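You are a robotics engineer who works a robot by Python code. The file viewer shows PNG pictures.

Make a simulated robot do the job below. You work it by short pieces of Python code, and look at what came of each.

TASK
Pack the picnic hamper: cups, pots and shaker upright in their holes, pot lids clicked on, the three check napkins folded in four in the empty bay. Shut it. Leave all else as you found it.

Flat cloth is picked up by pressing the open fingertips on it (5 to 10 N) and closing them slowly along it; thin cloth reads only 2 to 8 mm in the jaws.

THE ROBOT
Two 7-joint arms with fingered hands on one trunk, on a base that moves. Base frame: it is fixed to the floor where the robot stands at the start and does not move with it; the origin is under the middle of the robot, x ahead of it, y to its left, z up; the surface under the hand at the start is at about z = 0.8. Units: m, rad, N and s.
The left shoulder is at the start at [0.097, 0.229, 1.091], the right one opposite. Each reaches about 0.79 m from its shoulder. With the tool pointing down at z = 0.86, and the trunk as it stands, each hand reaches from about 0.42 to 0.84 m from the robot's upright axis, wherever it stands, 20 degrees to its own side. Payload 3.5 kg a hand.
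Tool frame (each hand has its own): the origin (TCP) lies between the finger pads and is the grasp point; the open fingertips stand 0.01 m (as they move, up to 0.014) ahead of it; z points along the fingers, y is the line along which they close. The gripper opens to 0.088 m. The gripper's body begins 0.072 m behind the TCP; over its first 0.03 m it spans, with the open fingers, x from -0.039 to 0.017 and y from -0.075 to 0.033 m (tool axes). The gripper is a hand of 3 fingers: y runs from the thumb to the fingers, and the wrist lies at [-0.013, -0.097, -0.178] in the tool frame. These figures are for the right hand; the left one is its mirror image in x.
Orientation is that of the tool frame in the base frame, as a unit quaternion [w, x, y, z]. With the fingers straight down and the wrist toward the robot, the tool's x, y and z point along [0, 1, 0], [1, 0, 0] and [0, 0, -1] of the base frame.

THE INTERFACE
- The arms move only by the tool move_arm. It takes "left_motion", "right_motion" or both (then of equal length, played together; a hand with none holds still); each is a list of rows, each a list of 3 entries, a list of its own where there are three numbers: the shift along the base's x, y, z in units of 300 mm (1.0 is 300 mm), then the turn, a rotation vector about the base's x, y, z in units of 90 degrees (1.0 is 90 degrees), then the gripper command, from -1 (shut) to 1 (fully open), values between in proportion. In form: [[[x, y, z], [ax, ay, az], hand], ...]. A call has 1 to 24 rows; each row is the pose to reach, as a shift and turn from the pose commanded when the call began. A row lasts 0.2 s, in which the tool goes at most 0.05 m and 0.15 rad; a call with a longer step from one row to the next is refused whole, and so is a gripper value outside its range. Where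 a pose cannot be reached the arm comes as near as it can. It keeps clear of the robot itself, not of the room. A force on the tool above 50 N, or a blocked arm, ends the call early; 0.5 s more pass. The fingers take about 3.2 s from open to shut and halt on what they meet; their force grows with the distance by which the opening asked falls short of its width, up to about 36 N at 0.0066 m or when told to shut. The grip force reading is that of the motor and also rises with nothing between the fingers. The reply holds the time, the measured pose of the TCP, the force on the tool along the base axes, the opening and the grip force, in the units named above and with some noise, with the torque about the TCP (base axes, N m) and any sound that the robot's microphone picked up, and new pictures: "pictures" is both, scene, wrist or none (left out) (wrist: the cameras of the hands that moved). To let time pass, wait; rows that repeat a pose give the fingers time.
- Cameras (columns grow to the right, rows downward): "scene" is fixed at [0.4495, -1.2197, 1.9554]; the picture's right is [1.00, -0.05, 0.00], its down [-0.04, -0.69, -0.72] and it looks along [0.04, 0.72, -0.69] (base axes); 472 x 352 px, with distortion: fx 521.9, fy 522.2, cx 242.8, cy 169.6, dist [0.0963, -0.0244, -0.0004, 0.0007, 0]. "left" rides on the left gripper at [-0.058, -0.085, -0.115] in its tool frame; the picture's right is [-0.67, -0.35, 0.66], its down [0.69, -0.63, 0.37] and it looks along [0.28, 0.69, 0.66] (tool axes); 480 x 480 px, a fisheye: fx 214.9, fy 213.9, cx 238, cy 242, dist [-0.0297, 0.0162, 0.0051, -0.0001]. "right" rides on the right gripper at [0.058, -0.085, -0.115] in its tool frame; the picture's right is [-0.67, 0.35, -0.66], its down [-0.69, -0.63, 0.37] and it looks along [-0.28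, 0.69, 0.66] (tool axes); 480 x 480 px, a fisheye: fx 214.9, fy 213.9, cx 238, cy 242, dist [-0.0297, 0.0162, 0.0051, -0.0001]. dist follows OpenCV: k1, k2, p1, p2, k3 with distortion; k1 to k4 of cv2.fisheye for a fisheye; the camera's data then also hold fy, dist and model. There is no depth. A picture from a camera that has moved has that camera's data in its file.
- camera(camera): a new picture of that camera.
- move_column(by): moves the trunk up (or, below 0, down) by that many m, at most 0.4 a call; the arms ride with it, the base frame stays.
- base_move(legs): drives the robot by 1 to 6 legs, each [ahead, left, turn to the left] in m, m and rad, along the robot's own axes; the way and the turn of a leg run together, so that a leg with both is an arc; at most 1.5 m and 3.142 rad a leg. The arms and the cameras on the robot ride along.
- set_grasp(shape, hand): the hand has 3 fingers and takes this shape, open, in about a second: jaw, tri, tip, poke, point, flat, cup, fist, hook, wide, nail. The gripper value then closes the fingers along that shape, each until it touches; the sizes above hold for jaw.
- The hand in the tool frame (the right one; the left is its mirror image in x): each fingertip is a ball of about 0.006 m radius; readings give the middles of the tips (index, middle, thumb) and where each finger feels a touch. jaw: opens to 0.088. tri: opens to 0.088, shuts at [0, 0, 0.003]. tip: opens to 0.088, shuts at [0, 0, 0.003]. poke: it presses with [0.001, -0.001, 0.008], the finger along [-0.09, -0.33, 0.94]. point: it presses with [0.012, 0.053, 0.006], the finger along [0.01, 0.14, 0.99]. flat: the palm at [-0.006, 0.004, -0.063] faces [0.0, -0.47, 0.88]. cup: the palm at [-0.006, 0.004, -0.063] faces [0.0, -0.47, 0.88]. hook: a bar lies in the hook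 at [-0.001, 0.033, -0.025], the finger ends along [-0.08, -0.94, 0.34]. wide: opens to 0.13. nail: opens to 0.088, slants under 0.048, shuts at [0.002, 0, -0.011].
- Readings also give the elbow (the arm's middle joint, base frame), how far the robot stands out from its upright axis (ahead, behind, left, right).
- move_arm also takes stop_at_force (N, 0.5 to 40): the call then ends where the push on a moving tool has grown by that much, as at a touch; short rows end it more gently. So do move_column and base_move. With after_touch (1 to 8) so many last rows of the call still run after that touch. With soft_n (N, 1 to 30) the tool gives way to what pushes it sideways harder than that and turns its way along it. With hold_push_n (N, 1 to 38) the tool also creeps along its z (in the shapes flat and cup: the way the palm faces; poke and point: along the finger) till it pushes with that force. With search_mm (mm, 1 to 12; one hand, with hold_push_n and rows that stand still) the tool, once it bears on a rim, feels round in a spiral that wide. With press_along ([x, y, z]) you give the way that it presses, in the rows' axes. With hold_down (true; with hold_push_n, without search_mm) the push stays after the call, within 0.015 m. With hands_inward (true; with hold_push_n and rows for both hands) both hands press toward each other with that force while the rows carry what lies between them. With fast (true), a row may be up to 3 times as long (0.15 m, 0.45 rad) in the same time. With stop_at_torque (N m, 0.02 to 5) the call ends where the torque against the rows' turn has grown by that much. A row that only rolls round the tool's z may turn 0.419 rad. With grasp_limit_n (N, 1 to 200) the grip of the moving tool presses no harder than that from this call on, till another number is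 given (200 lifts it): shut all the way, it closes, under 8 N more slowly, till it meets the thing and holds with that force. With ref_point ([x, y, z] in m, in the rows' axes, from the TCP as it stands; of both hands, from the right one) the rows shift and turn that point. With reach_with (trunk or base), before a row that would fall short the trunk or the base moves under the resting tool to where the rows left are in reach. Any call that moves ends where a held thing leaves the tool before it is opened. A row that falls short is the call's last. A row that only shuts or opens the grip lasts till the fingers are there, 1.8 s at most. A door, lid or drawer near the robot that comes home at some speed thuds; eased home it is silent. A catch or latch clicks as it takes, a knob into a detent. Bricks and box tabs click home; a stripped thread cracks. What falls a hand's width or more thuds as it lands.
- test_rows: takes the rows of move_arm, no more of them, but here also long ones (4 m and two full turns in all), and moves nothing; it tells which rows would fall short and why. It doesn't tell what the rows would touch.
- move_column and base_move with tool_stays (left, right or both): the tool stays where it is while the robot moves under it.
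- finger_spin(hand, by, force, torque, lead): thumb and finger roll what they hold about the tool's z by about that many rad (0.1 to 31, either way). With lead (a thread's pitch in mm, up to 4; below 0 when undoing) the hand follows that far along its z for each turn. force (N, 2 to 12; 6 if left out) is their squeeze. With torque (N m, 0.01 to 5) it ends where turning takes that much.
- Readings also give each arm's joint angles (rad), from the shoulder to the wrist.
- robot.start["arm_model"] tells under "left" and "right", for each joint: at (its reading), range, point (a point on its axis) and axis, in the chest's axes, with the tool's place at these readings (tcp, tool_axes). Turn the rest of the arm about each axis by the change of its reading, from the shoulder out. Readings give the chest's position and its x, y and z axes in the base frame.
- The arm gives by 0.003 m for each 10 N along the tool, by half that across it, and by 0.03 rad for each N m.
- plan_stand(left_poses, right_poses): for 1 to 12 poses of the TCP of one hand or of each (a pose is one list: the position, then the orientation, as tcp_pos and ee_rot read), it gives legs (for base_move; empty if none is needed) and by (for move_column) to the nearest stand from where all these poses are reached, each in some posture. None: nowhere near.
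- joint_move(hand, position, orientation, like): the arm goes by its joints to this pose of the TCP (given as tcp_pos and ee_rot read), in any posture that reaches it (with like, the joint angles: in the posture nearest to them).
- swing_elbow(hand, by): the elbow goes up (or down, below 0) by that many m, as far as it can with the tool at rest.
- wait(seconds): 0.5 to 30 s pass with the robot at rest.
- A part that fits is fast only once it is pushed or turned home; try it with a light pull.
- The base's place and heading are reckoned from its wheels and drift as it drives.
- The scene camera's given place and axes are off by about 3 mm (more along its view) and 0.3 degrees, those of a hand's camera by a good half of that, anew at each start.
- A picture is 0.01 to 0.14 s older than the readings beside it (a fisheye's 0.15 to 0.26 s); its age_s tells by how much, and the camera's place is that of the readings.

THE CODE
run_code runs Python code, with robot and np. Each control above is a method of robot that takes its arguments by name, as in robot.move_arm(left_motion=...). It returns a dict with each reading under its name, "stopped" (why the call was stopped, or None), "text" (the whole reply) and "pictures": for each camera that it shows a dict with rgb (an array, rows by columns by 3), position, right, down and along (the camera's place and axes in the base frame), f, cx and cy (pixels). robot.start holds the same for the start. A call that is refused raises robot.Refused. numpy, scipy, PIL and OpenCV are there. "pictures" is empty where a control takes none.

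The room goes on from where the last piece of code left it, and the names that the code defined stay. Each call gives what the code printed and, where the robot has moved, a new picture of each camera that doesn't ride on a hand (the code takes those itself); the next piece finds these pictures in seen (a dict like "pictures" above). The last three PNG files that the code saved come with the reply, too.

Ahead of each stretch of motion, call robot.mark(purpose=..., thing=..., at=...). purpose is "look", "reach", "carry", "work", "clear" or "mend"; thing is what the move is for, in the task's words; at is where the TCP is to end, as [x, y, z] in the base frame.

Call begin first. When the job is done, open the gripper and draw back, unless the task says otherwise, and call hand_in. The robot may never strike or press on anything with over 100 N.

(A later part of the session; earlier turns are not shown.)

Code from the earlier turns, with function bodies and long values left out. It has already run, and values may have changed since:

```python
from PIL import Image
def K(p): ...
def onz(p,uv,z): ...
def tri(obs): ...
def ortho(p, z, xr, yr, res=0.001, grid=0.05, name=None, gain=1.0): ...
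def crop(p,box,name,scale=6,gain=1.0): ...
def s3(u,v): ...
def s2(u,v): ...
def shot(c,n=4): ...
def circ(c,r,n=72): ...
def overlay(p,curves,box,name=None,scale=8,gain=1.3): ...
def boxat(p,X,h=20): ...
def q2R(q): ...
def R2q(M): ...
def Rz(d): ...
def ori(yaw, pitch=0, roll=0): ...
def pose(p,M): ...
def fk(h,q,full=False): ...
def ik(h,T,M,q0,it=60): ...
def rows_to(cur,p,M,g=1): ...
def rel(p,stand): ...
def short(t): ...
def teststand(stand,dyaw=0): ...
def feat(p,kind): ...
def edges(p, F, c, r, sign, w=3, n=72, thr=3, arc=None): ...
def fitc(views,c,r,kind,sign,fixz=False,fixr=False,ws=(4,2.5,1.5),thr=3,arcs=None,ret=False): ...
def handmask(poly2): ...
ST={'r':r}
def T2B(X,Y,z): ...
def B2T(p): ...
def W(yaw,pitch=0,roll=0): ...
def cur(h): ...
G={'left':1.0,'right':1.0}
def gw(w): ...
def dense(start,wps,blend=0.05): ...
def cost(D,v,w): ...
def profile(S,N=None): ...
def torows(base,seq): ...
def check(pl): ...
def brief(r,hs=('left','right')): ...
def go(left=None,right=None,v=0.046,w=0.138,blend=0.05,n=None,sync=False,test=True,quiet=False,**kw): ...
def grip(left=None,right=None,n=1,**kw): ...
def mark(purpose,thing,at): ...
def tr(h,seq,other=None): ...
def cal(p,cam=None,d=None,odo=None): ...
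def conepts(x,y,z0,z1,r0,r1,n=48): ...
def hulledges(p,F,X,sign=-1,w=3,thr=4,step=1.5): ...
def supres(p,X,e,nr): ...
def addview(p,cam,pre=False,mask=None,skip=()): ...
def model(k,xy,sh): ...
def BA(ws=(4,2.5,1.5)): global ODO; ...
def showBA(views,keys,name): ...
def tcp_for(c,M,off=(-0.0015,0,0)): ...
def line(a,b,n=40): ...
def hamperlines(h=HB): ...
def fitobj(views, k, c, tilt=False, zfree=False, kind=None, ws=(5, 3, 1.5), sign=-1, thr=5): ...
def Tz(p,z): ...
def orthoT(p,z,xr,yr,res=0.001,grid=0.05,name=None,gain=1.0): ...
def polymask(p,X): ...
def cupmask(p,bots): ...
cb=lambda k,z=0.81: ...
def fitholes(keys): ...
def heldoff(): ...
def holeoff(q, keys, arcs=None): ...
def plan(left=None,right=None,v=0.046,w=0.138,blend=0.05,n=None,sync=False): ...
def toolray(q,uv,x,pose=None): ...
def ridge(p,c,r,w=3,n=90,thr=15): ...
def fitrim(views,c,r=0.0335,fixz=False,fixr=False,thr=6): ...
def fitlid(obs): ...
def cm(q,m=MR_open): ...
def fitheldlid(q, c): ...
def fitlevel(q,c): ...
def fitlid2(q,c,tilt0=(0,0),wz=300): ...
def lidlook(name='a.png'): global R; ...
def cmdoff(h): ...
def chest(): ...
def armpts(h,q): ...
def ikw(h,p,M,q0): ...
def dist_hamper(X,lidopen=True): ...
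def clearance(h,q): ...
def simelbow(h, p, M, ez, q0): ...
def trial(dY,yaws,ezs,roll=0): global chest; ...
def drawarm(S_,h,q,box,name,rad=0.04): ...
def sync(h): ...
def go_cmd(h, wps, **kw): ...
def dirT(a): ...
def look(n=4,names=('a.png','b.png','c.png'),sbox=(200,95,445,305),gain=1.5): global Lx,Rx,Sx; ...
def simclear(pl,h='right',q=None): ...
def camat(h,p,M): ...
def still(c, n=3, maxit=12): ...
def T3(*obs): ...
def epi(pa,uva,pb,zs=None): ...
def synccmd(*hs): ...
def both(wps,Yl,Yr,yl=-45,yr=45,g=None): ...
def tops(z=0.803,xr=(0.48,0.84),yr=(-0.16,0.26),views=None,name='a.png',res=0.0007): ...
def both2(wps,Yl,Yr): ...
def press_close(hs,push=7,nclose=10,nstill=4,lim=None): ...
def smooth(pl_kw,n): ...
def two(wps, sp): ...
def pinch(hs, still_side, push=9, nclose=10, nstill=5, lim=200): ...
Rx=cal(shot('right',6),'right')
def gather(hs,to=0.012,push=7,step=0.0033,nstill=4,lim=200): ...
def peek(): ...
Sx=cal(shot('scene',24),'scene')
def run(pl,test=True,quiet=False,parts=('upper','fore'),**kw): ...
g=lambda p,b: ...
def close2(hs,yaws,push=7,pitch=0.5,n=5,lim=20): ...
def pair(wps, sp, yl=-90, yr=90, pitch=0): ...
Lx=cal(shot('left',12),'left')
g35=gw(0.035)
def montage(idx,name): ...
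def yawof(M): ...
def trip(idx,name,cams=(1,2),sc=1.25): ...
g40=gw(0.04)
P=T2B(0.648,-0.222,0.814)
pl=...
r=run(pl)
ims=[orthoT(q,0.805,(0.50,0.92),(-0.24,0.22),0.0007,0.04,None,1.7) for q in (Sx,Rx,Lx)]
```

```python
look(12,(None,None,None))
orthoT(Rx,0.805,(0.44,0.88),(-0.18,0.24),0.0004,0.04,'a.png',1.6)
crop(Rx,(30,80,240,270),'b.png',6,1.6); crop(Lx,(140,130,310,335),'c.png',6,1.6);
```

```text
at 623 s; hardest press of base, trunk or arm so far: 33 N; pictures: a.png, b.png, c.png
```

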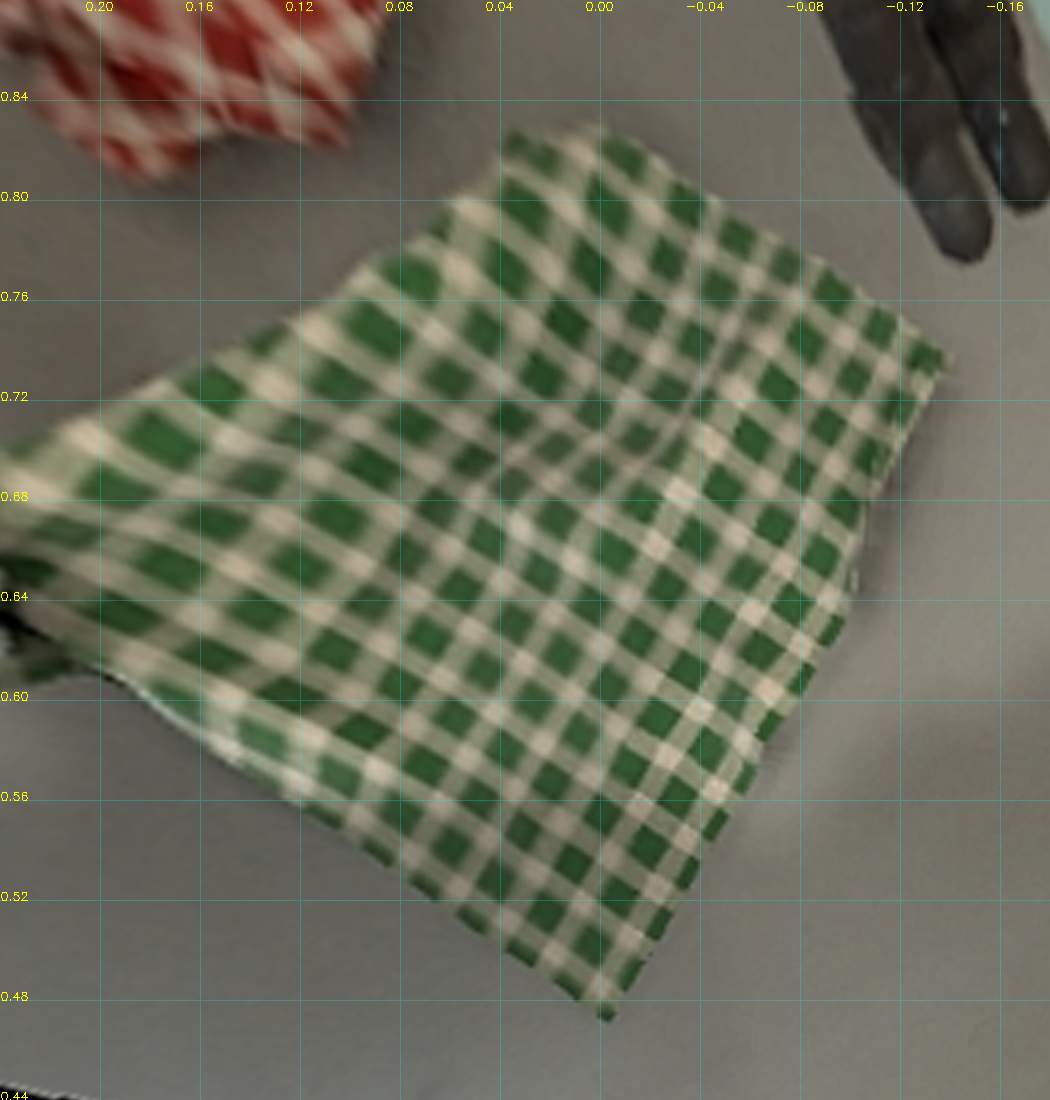

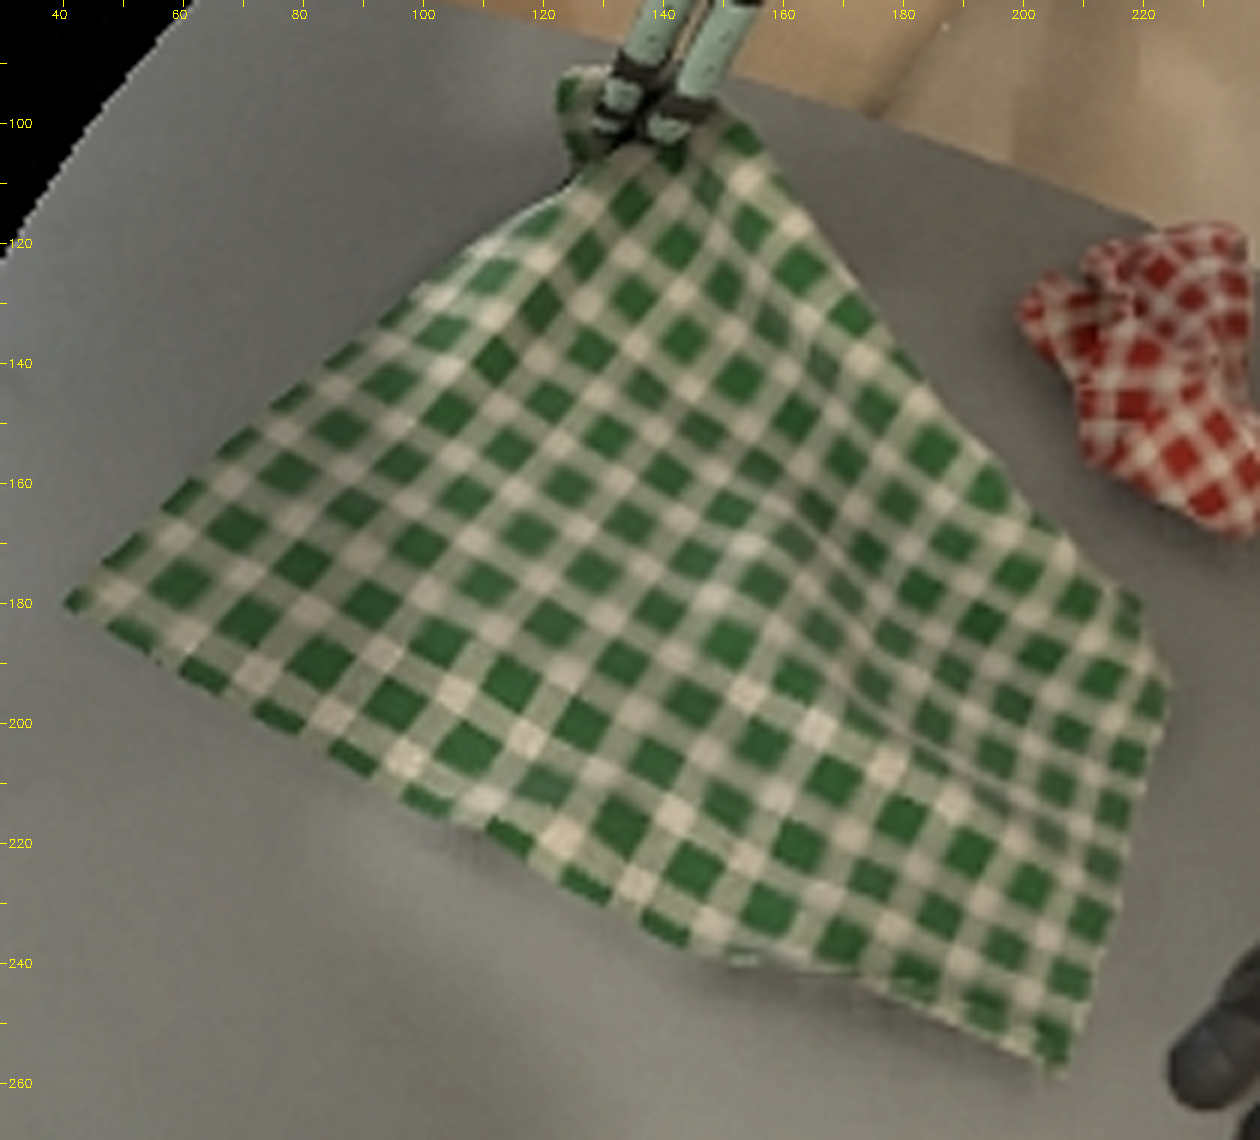

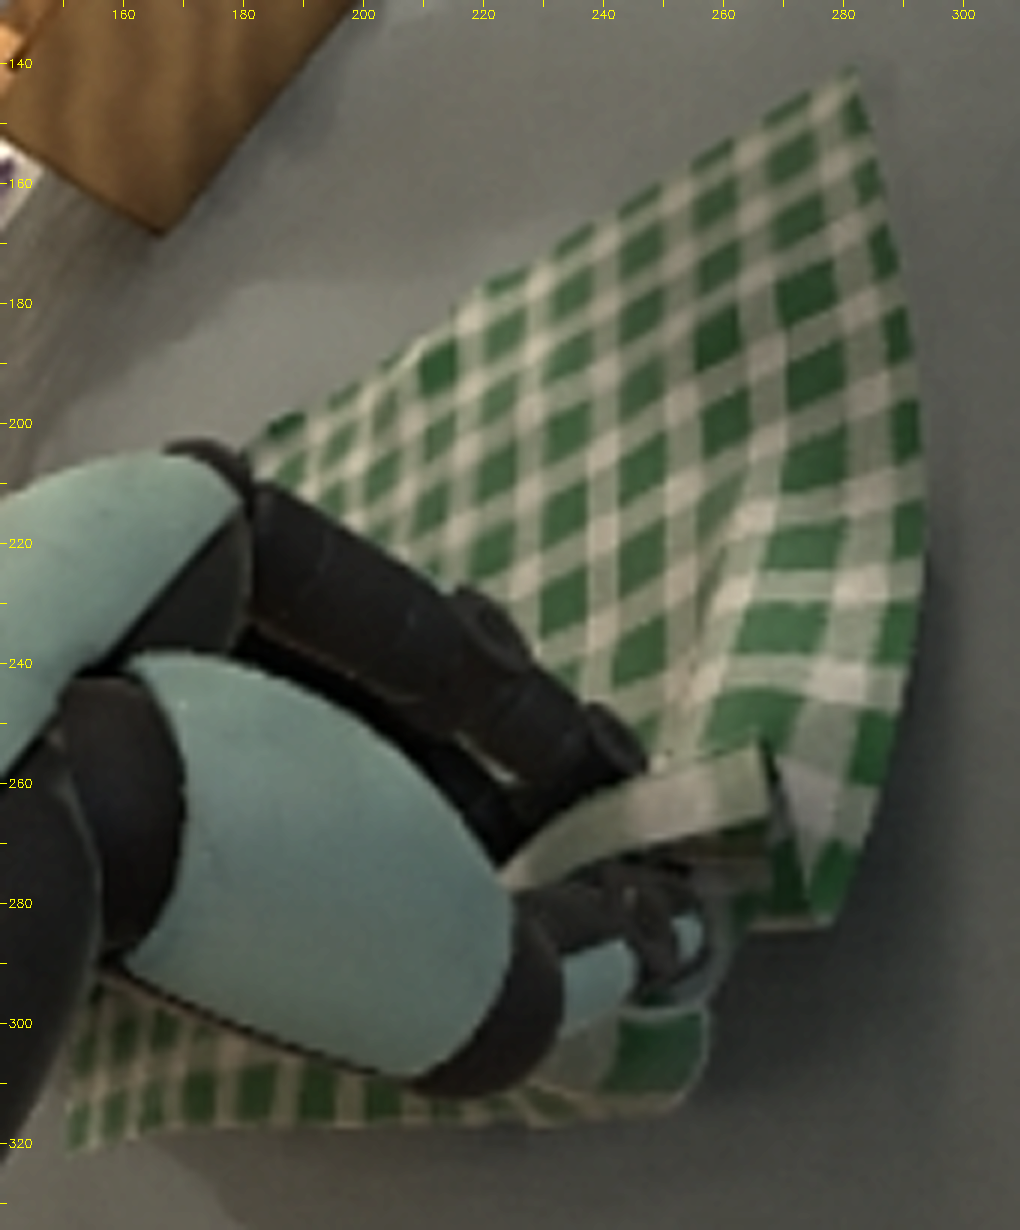

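```python
g54=gw(0.054)
mark('clear','green napkin',T2B(0.61,0.175,0.865))
grip(left=gw(0.03),grasp_limit_n=200)
mark('reach','green napkin',T2B(0.71,0.10,0.88))
pl=smooth(dict(left=[(T2B(0.63,0.17,0.895),W(-80),gw(0.04)),(T2B(0.705,0.125,0.90),W(-32,1.5),g54)],
               right=[(T2B(0.61,-0.085,0.90),W(-22,2.5),g54)]),12)
print(len(pl['left']),check(pl),simclear(pl,'left'),simclear(pl,'right'))
r=run(pl)
still('scene'); look(8,(None,'b.png','c.png'))
ims=[orthoT(q,0.804,(0.44,0.88),(-0.18,0.26),0.0007,0.04,None,1.7) for q in (Sx,Rx,Lx)]
Image.fromarray(np.hstack(ims)).save('a.png')
```

```text
t=624.2 stopped=None
 left p=[0.6284 0.0783 0.8598] T=[0.6102 0.1693 0.8598] F=[ 0.8 -1.   1.2] w=0.0311 gf=0.0 elbowT=[0.41 0.45 1.06] q=[ 1.39  1.26 -1.13  1.78  2.43 -1.28 -0.62]
  left_mean force: [0.73, -0.98, 1.19]
  right_mean force: [-0.82, 0.6, -0.17]
  left joints allow a turn about the tool's z of: [0.873, -2.443]
  hardest press of base, trunk or arm so far: 33 N
  stops so far: 1
14 [] ((0.458, 'fing'), array([ 1.7 ,  1.15, -1.38,  1.81,  1.58, -1.  ,  0.88])) ((0.113, 'wrist'), array([ 1.97,  0.85, -1.57,  2.12,  1.77, -1.99,  2.78]))
t=627.5 stopped=None
 left p=[0.7164 0.0216 0.8996] T=[0.7056 0.126  0.8996] F=[-0.1 -0.2  1.7] w=0.0522 gf=0.2 elbowT=[0.45 0.42 1.11] q=[ 1.7   1.16 -1.37  1.83  1.58 -1.01  0.88]
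 right p=[ 0.5909 -0.1727  0.9001] T=[ 0.6098 -0.0845  0.9001] F=[0.8 0.2 1.3] w=0.0528 gf=0.1 elbowT=[ 0.5  -0.33  1.16] q=[ 2.    0.85 -1.59  2.13  1.78 -1.98  2.79]
  left joints allow a turn about the tool's z of: [1.92, -2.269]
  right joints allow a turn about the tool's z of: [1.047, -2.967]
  hardest press of base, trunk or arm so far: 33 N
  stops so far: 1
at 628 s; hardest press of base, trunk or arm so far: 33 N; pictures: scene, b.png, c.png, a.png
```

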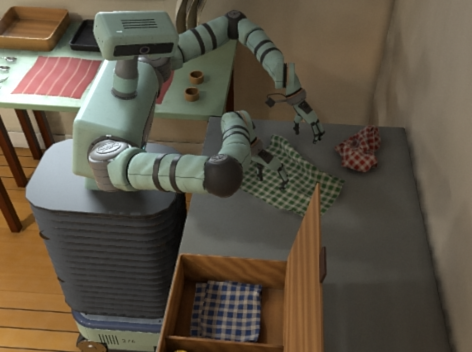

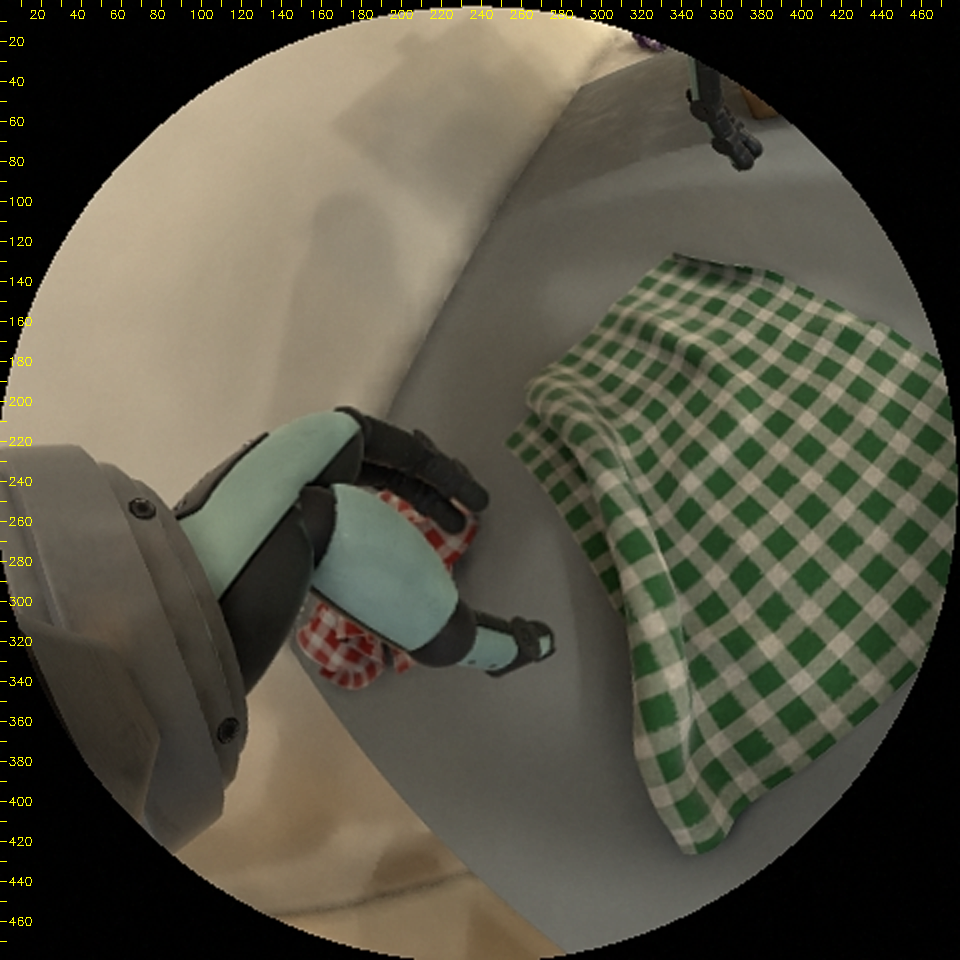

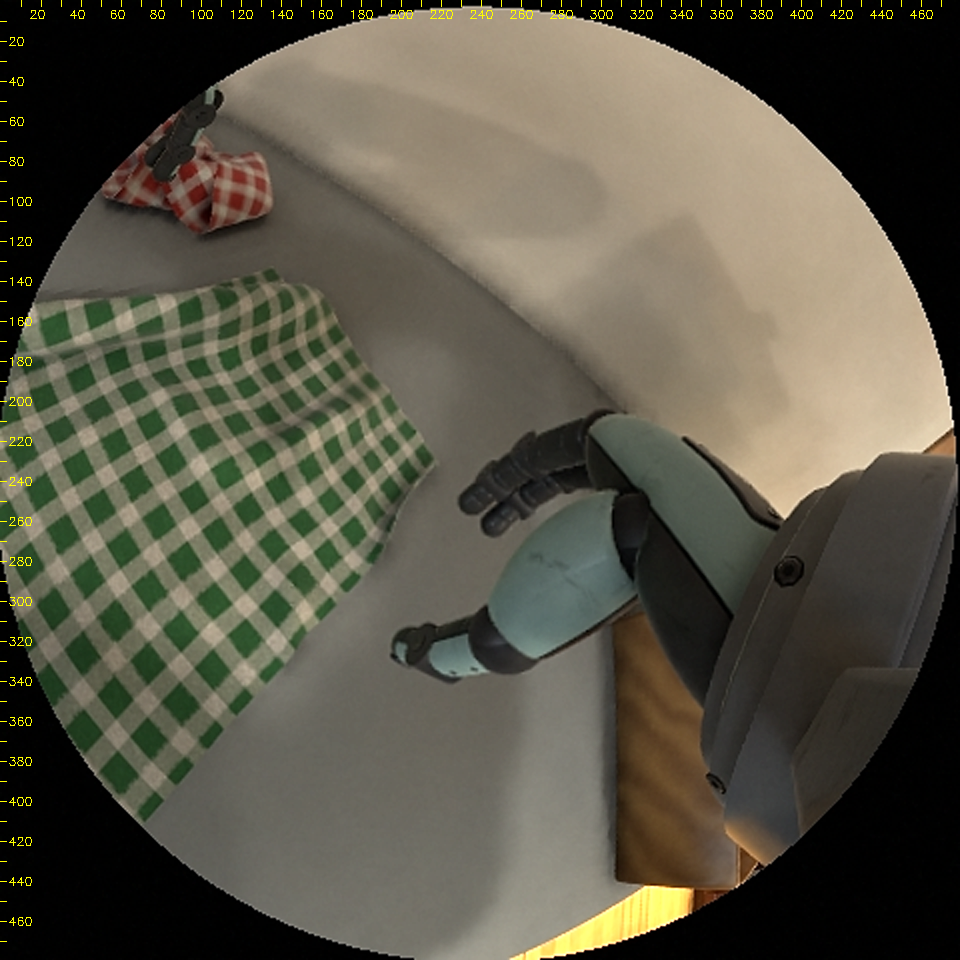

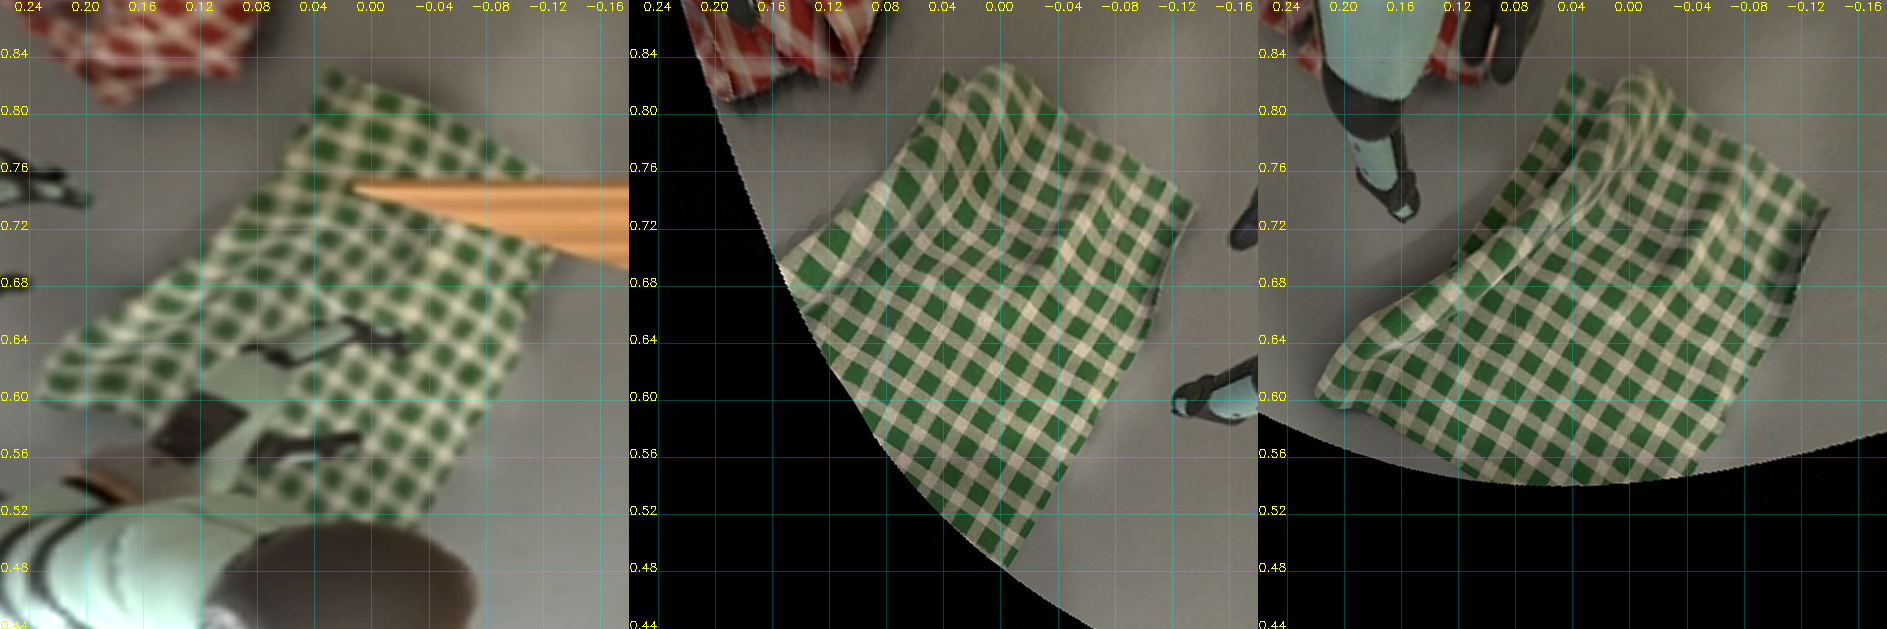

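```python
orthoT(Rx,0.803,(0.46,0.78),(-0.16,0.08),0.0003,0.02,'a.png',1.6); orthoT(Lx,0.803,(0.58,0.86),(-0.04,0.24),0.0003,0.02,'b.png',1.8);
```

```text
at 628 s; hardest press of base, trunk or arm so far: 33 N; pictures: a.png, b.png
```

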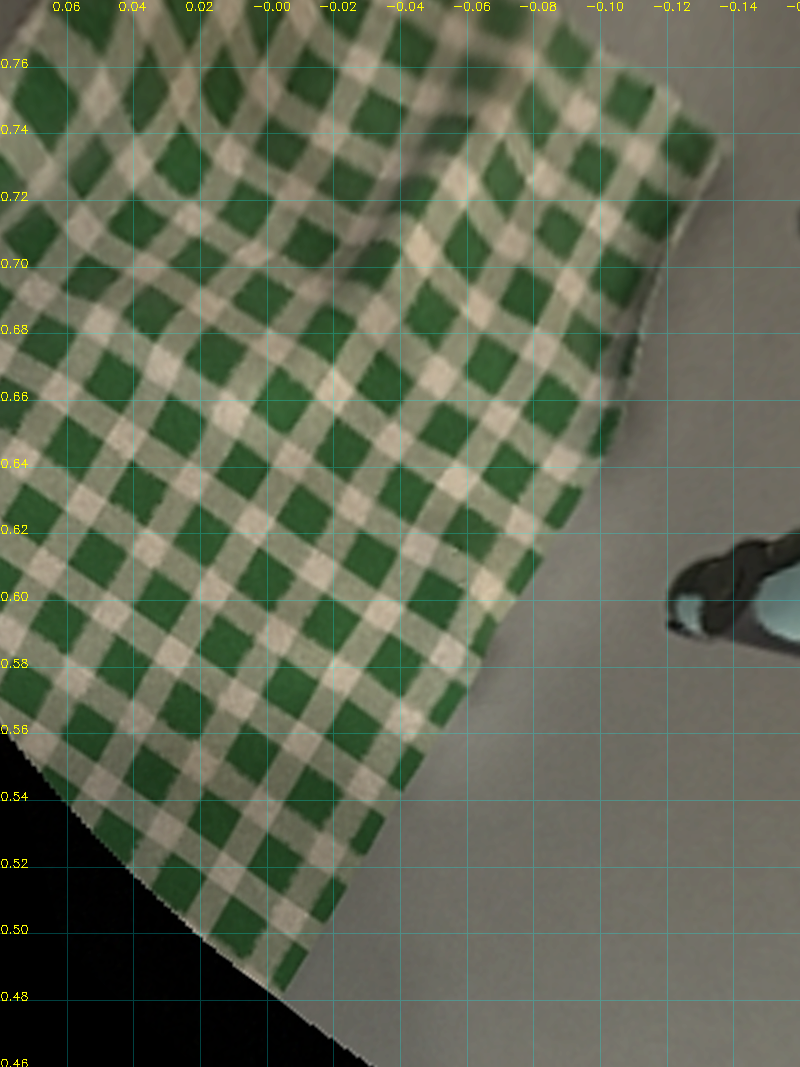

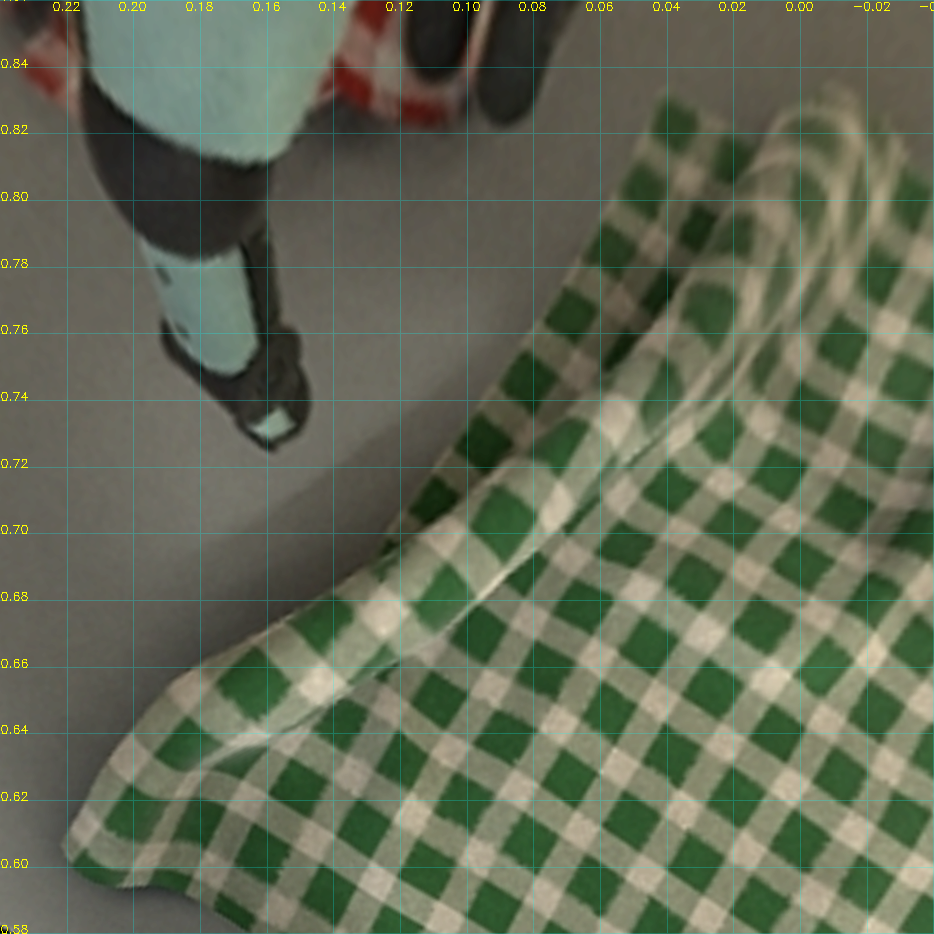

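```python
mark('reach','green napkin',T2B(0.616,-0.059,0.812))
pl=smooth(dict(left=[(T2B(0.764,0.08,0.85),W(-32,3),g54),(T2B(0.763,0.071,0.815),W(-32,3.5),g54)],
               right=[(T2B(0.616,-0.06,0.84),W(-30,2.4),g54),(T2B(0.616,-0.059,0.814),W(-30.5,2.4),g54)]),8)
print(len(pl['left']),check(pl),simclear(pl,'right'))
run(pl,quiet=True)
mark('work','green napkin',T2B(0.616,-0.059,0.81))
def gather2(closing,holding=(),to=0.02,push=8,step=0.0033,nstill=4,lim=200):
    pl={}; n=max(1,int((max(ST['r'][h+'_width'] for h in closing)-to)/step))
    for h in closing:
        p,M=cur(h); g0=G[h]; g1=gw(to)
        pl[h]=[(p,M,g0)]*nstill+[(p,M,g0+(g1-g0)*(i+1)/n) for i in range(n)]
    for h in holding:
        p,M=cur(h); pl[h]=[(p,M,G[h])]*(nstill+n)
    r=run(pl,test=False,hold_push_n=push,grasp_limit_n=lim)
    for h in closing: print(h,r[h+'_fingertips'])
    return r
r=gather2(('right',),('left',),to=0.02,push=8)
look(4,(None,None,None)); crop(Lx,(190,190,440,440),'b.png',4,1.7); crop(Rx,(60,170,310,420),'c.png',4,1.6);
```

```text
8 [] ((0.134, 'upper'), array([ 1.93,  0.62, -1.76,  1.94,  1.68, -1.9 ,  2.98]))
t=634.9 stopped=None
 right p=[ 0.6009 -0.1488  0.8084] T=[ 0.6162 -0.0594  0.8084] F=[-0.1 -0.6 10.7] w=0.0123 gf=1.4 elbowT=[ 0.52 -0.28  1.11] q=[ 1.89  0.62 -1.73  1.94  1.67 -1.96  3.  ]
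 left p=[ 0.7645 -0.0414  0.8122] T=[0.7623 0.0707 0.8122] F=[ 1.4 -0.3  7.6] w=0.0542 gf=0.1 elbowT=[0.49 0.35 1.04] q=[ 1.57  0.84 -1.39  1.48  1.36 -0.86  0.83]
  left_mean force: [1.93, 0.23, 7.42]
  right_mean force: [0.78, 0.45, 6.86]
  right_touch: [-, -, [0.0043, -0.0064, 0.0083]]
  left joints allow a turn about the tool's z of: [1.222, -2.094]
  right joints allow a turn about the tool's z of: [0.0, -1.571]
  hardest press of base, trunk or arm so far: 33 N
  stops so far: 1
right [[0.0048, 0.0092, 0.0015], [-0.0091, 0.0113, 0.0019], [0.0015, -0.0041, 0.0002]]
at 635 s; hardest press of base, trunk or arm so far: 33 N; pictures: scene, b.png, c.png
```

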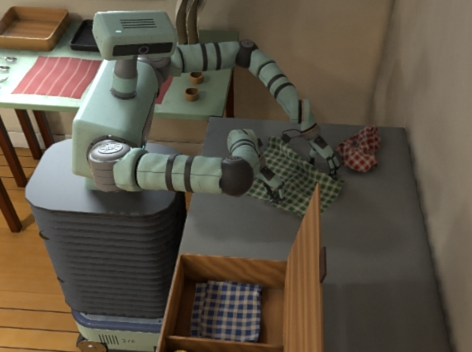

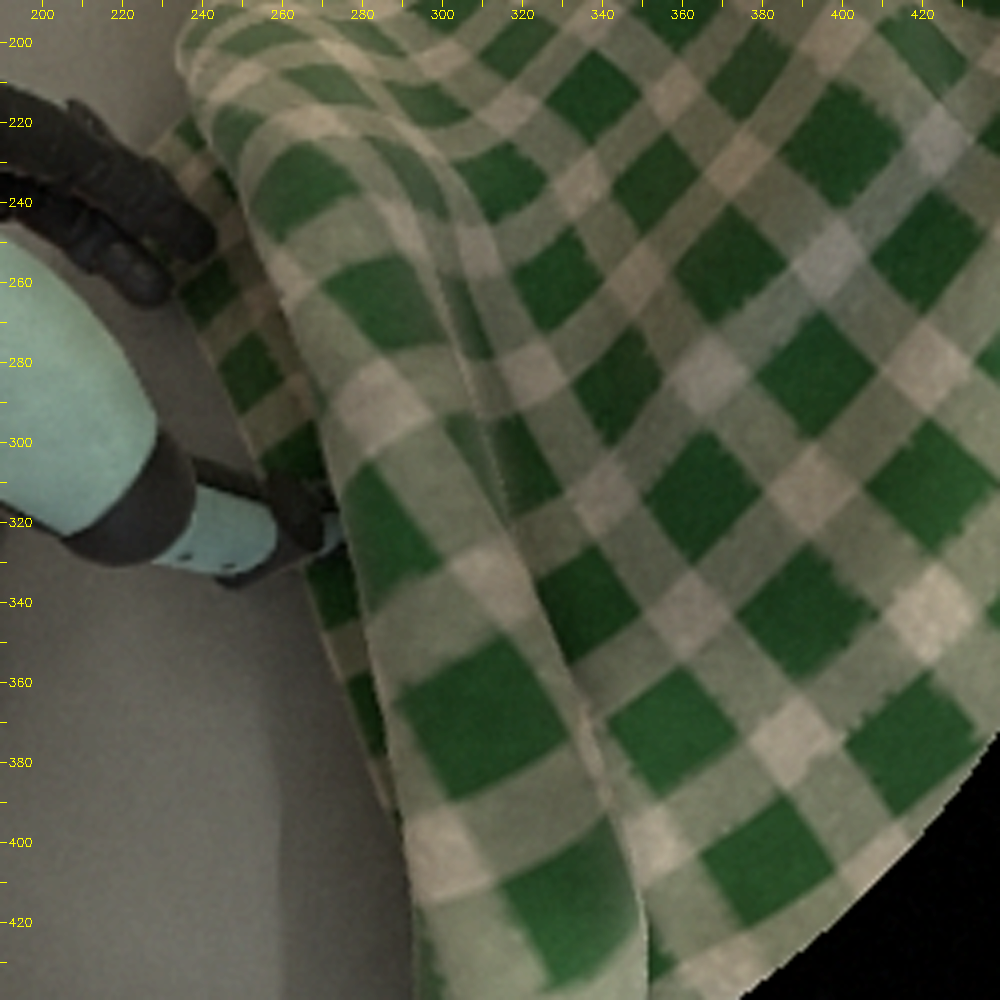

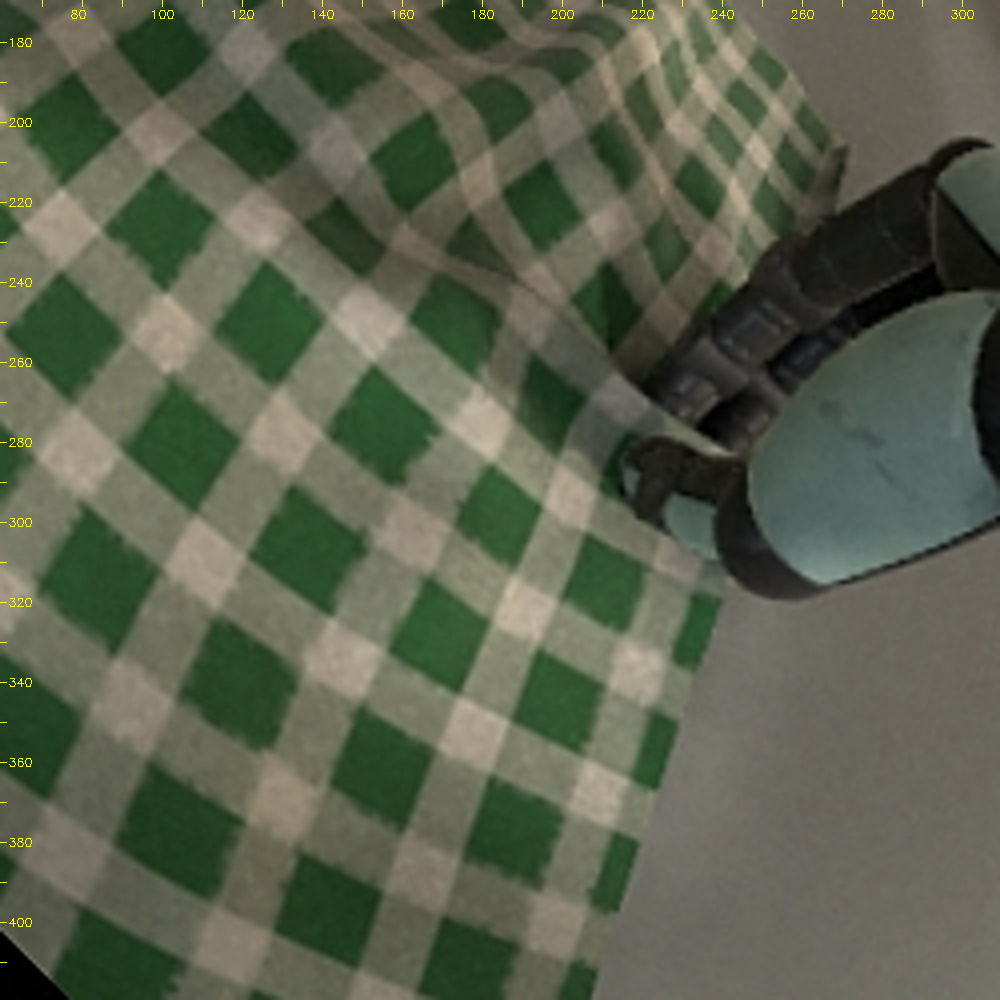

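```python
synccmd('left','right')
r=close2(('right',),dict(right=-30.5),push=7,pitch=0.5,lim=22)
synccmd('right')
mark('work','green napkin',T2B(0.60,-0.137,0.825))
pl=smooth(dict(right=[(T2B(0.614,-0.07,0.822),W(-28)),(T2B(0.60,-0.137,0.826),W(-20))]),8)
print(check(pl),simclear(pl,'right'))
if r['right_width']>0.002: r=run(pl)
still('left'); look(6,(None,'b.png','c.png'))
ims=[orthoT(q,0.804,(0.42,0.86),(-0.22,0.22),0.0007,0.04,None,1.7) for q in (Sx,Rx,Lx)]
Image.fromarray(np.hstack(ims)).save('a.png')
```

```text
t=638.1 stopped=None
 right p=[ 0.6007 -0.1488  0.809 ] T=[ 0.616  -0.0595  0.809 ] F=[-1.1 -0.8  8.7] w=0.0070 gf=23.0 elbowT=[ 0.52 -0.28  1.1 ] q=[ 1.88  0.63 -1.7   1.93  1.68 -1.93  2.95]
  left_mean force: [0.82, -0.32, 7.59]
  right_mean force: [-0.18, -0.07, 6.84]
  right joints allow a turn about the tool's z of: [0.0, -1.571]
  hardest press of base, trunk or arm so far: 33 N
  stops so far: 1
right [[0.0009, 0.0071, 0.0016], [-0.0098, 0.008, 0.0019], [-0.0011, -0.0037, -0.0004]]
[] ((0.122, 'fore'), array([ 1.79,  0.98, -1.67,  2.21,  1.47, -1.82,  2.68]))
t=640.6 stopped=None
 right p=[ 0.5736 -0.2229  0.8261] T=[ 0.6    -0.1367  0.8261] F=[-0.5  0.1  0.7] w=0.0059 gf=21.8 elbowT=[ 0.49 -0.38  1.11] q=[ 1.82  0.97 -1.68  2.22  1.48 -1.83  2.71]
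  right joints allow a turn about the tool's z of: [0.175, -1.222]
  hardest press of base, trunk or arm so far: 33 N
  stops so far: 1
at 642 s; hardest press of base, trunk or arm so far: 33 N; pictures: scene, b.png, c.png, a.png
```

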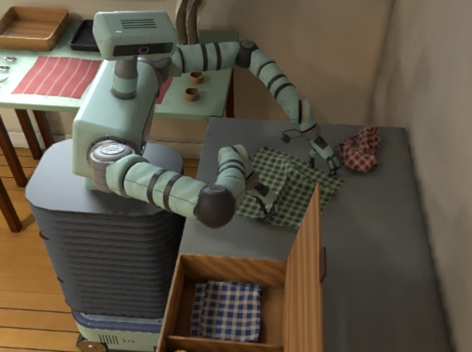

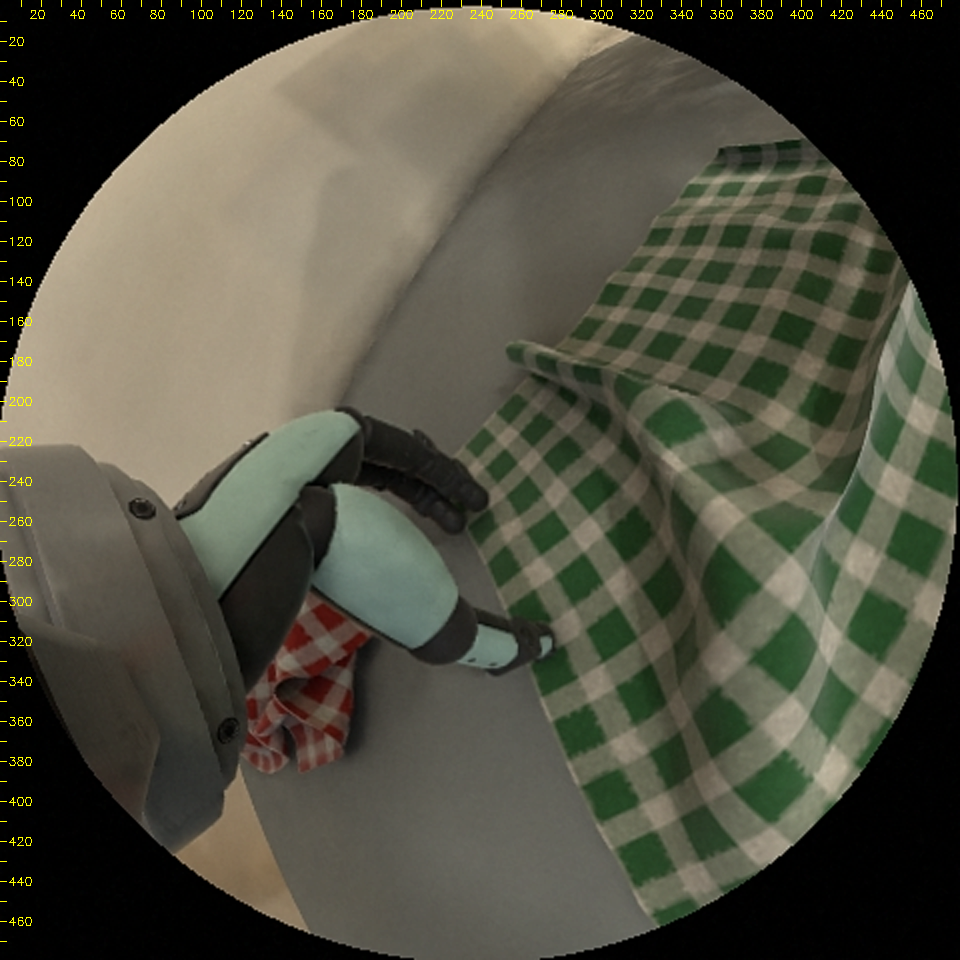

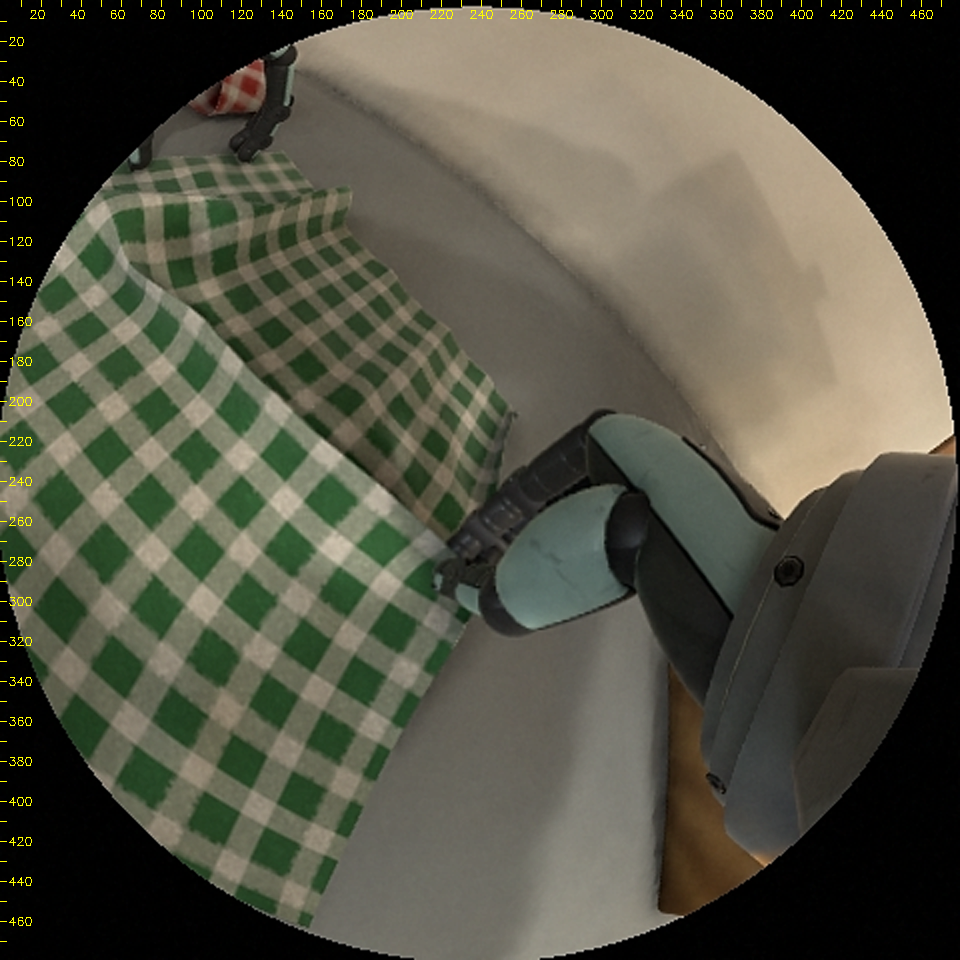

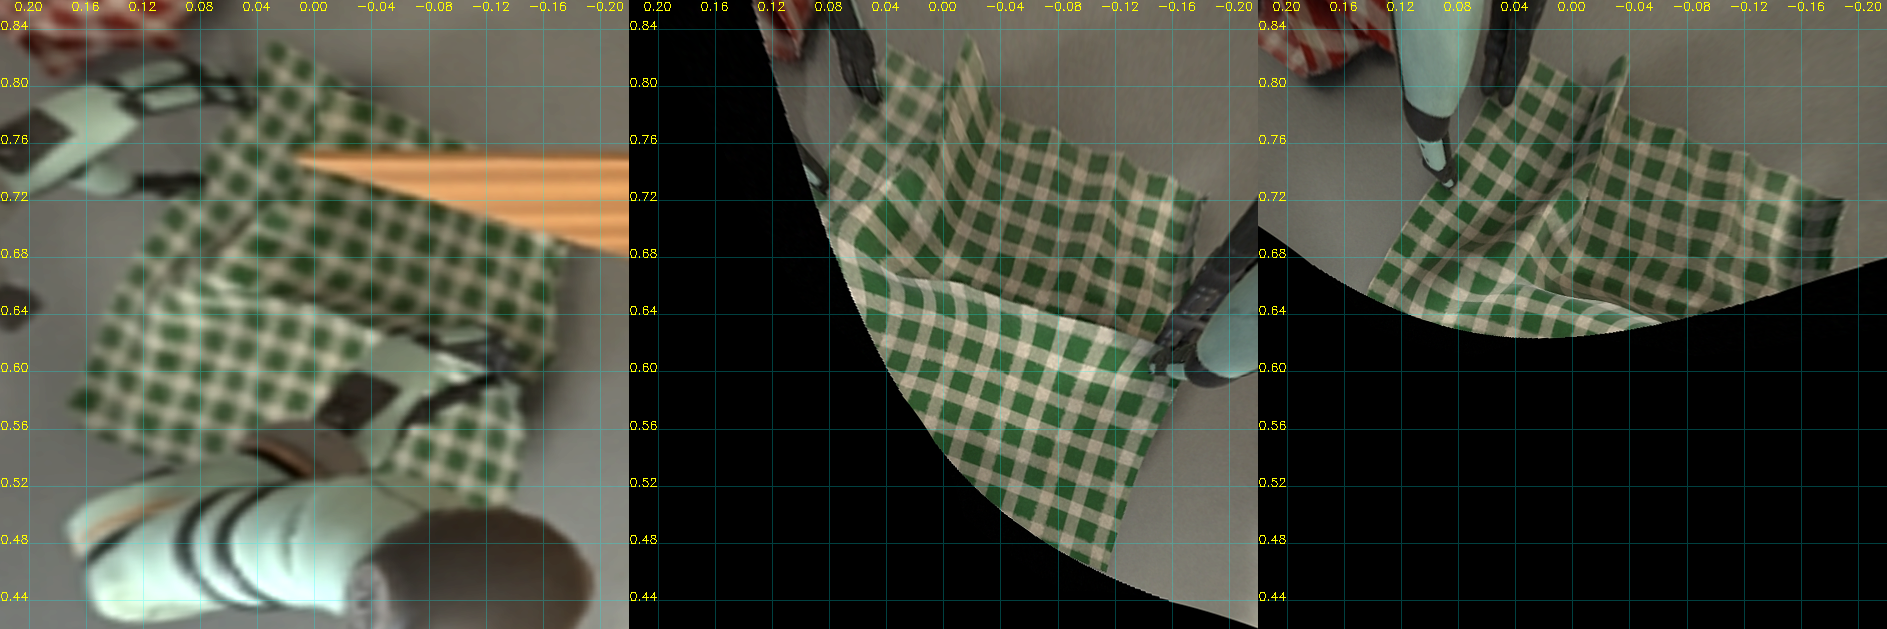

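```python
orthoT(Lx,0.803,(0.62,0.86),(-0.04,0.18),0.00025,0.02,'b.png',1.8);
```

```text
at 642 s; hardest press of base, trunk or arm so far: 33 N; pictures: b.png
```

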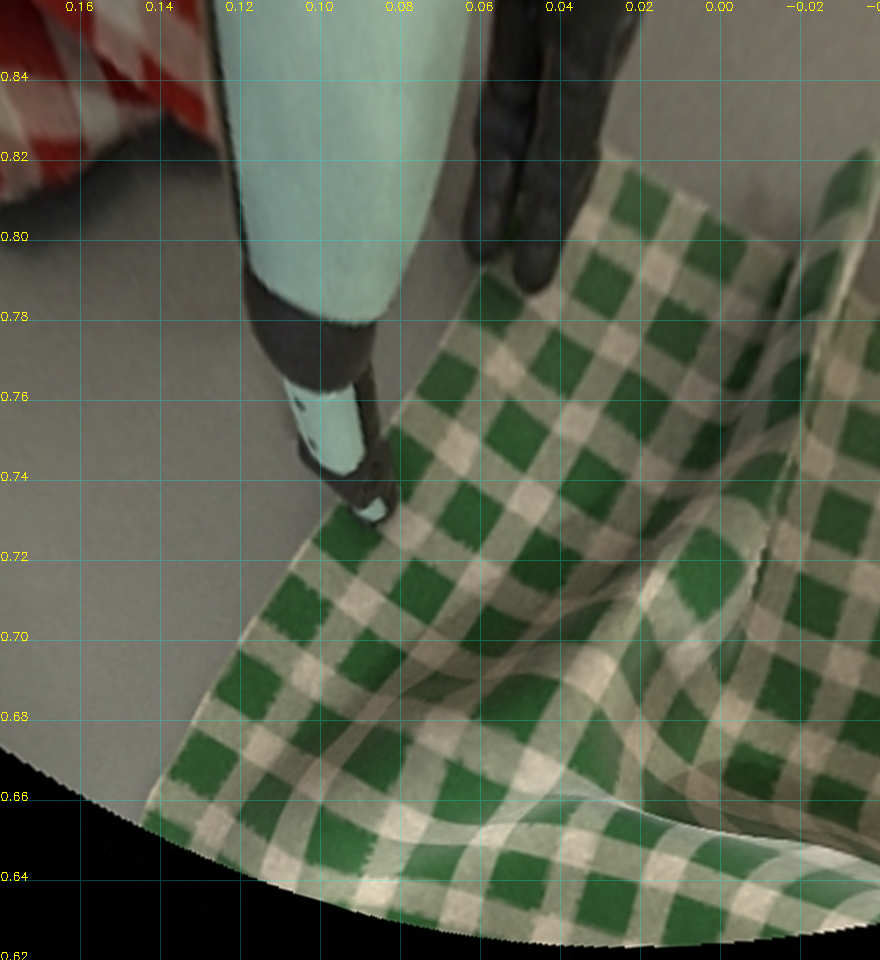

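```python
mark('reach','green napkin',T2B(0.696,0.097,0.812))
pl=smooth(dict(left=[(T2B(0.752,0.078,0.832),W(-32,2.5),g54),(T2B(0.703,0.098,0.832),W(-32,1.7),g54),(T2B(0.696,0.097,0.814),W(-32,1.5),g54)]),7)
print(check(pl)); run(pl,quiet=True)
mark('work','green napkin',T2B(0.696,0.097,0.81))
r=gather2(('left',),(),to=0.02,push=8,nstill=3)
look(4,(None,None,None)); crop(Lx,(170,170,420,420),'b.png',4,1.7);
```

```text
[]
t=649.0 stopped=None
 left p=[ 0.7037 -0.0062  0.8087] T=[0.6971 0.0967 0.8087] F=[-0.1 -0.8 11.4] w=0.0109 gf=1.5 elbowT=[0.46 0.4  1.05] q=[ 1.51  1.02 -1.38  1.81  1.24 -0.93  1.03]
  left_mean force: [1.31, -0.52, 6.91]
  right_mean force: [-0.87, 0.64, 0.66]
  left joints allow a turn about the tool's z of: [2.967, -1.571]
  hardest press of base, trunk or arm so far: 33 N
  stops so far: 1
left [[-0.0032, 0.008, 0.0025], [0.0096, 0.0103, 0.0022], [-0.0008, -0.005, 0.0006]]
at 649 s; hardest press of base, trunk or arm so far: 33 N; pictures: scene, b.png
```

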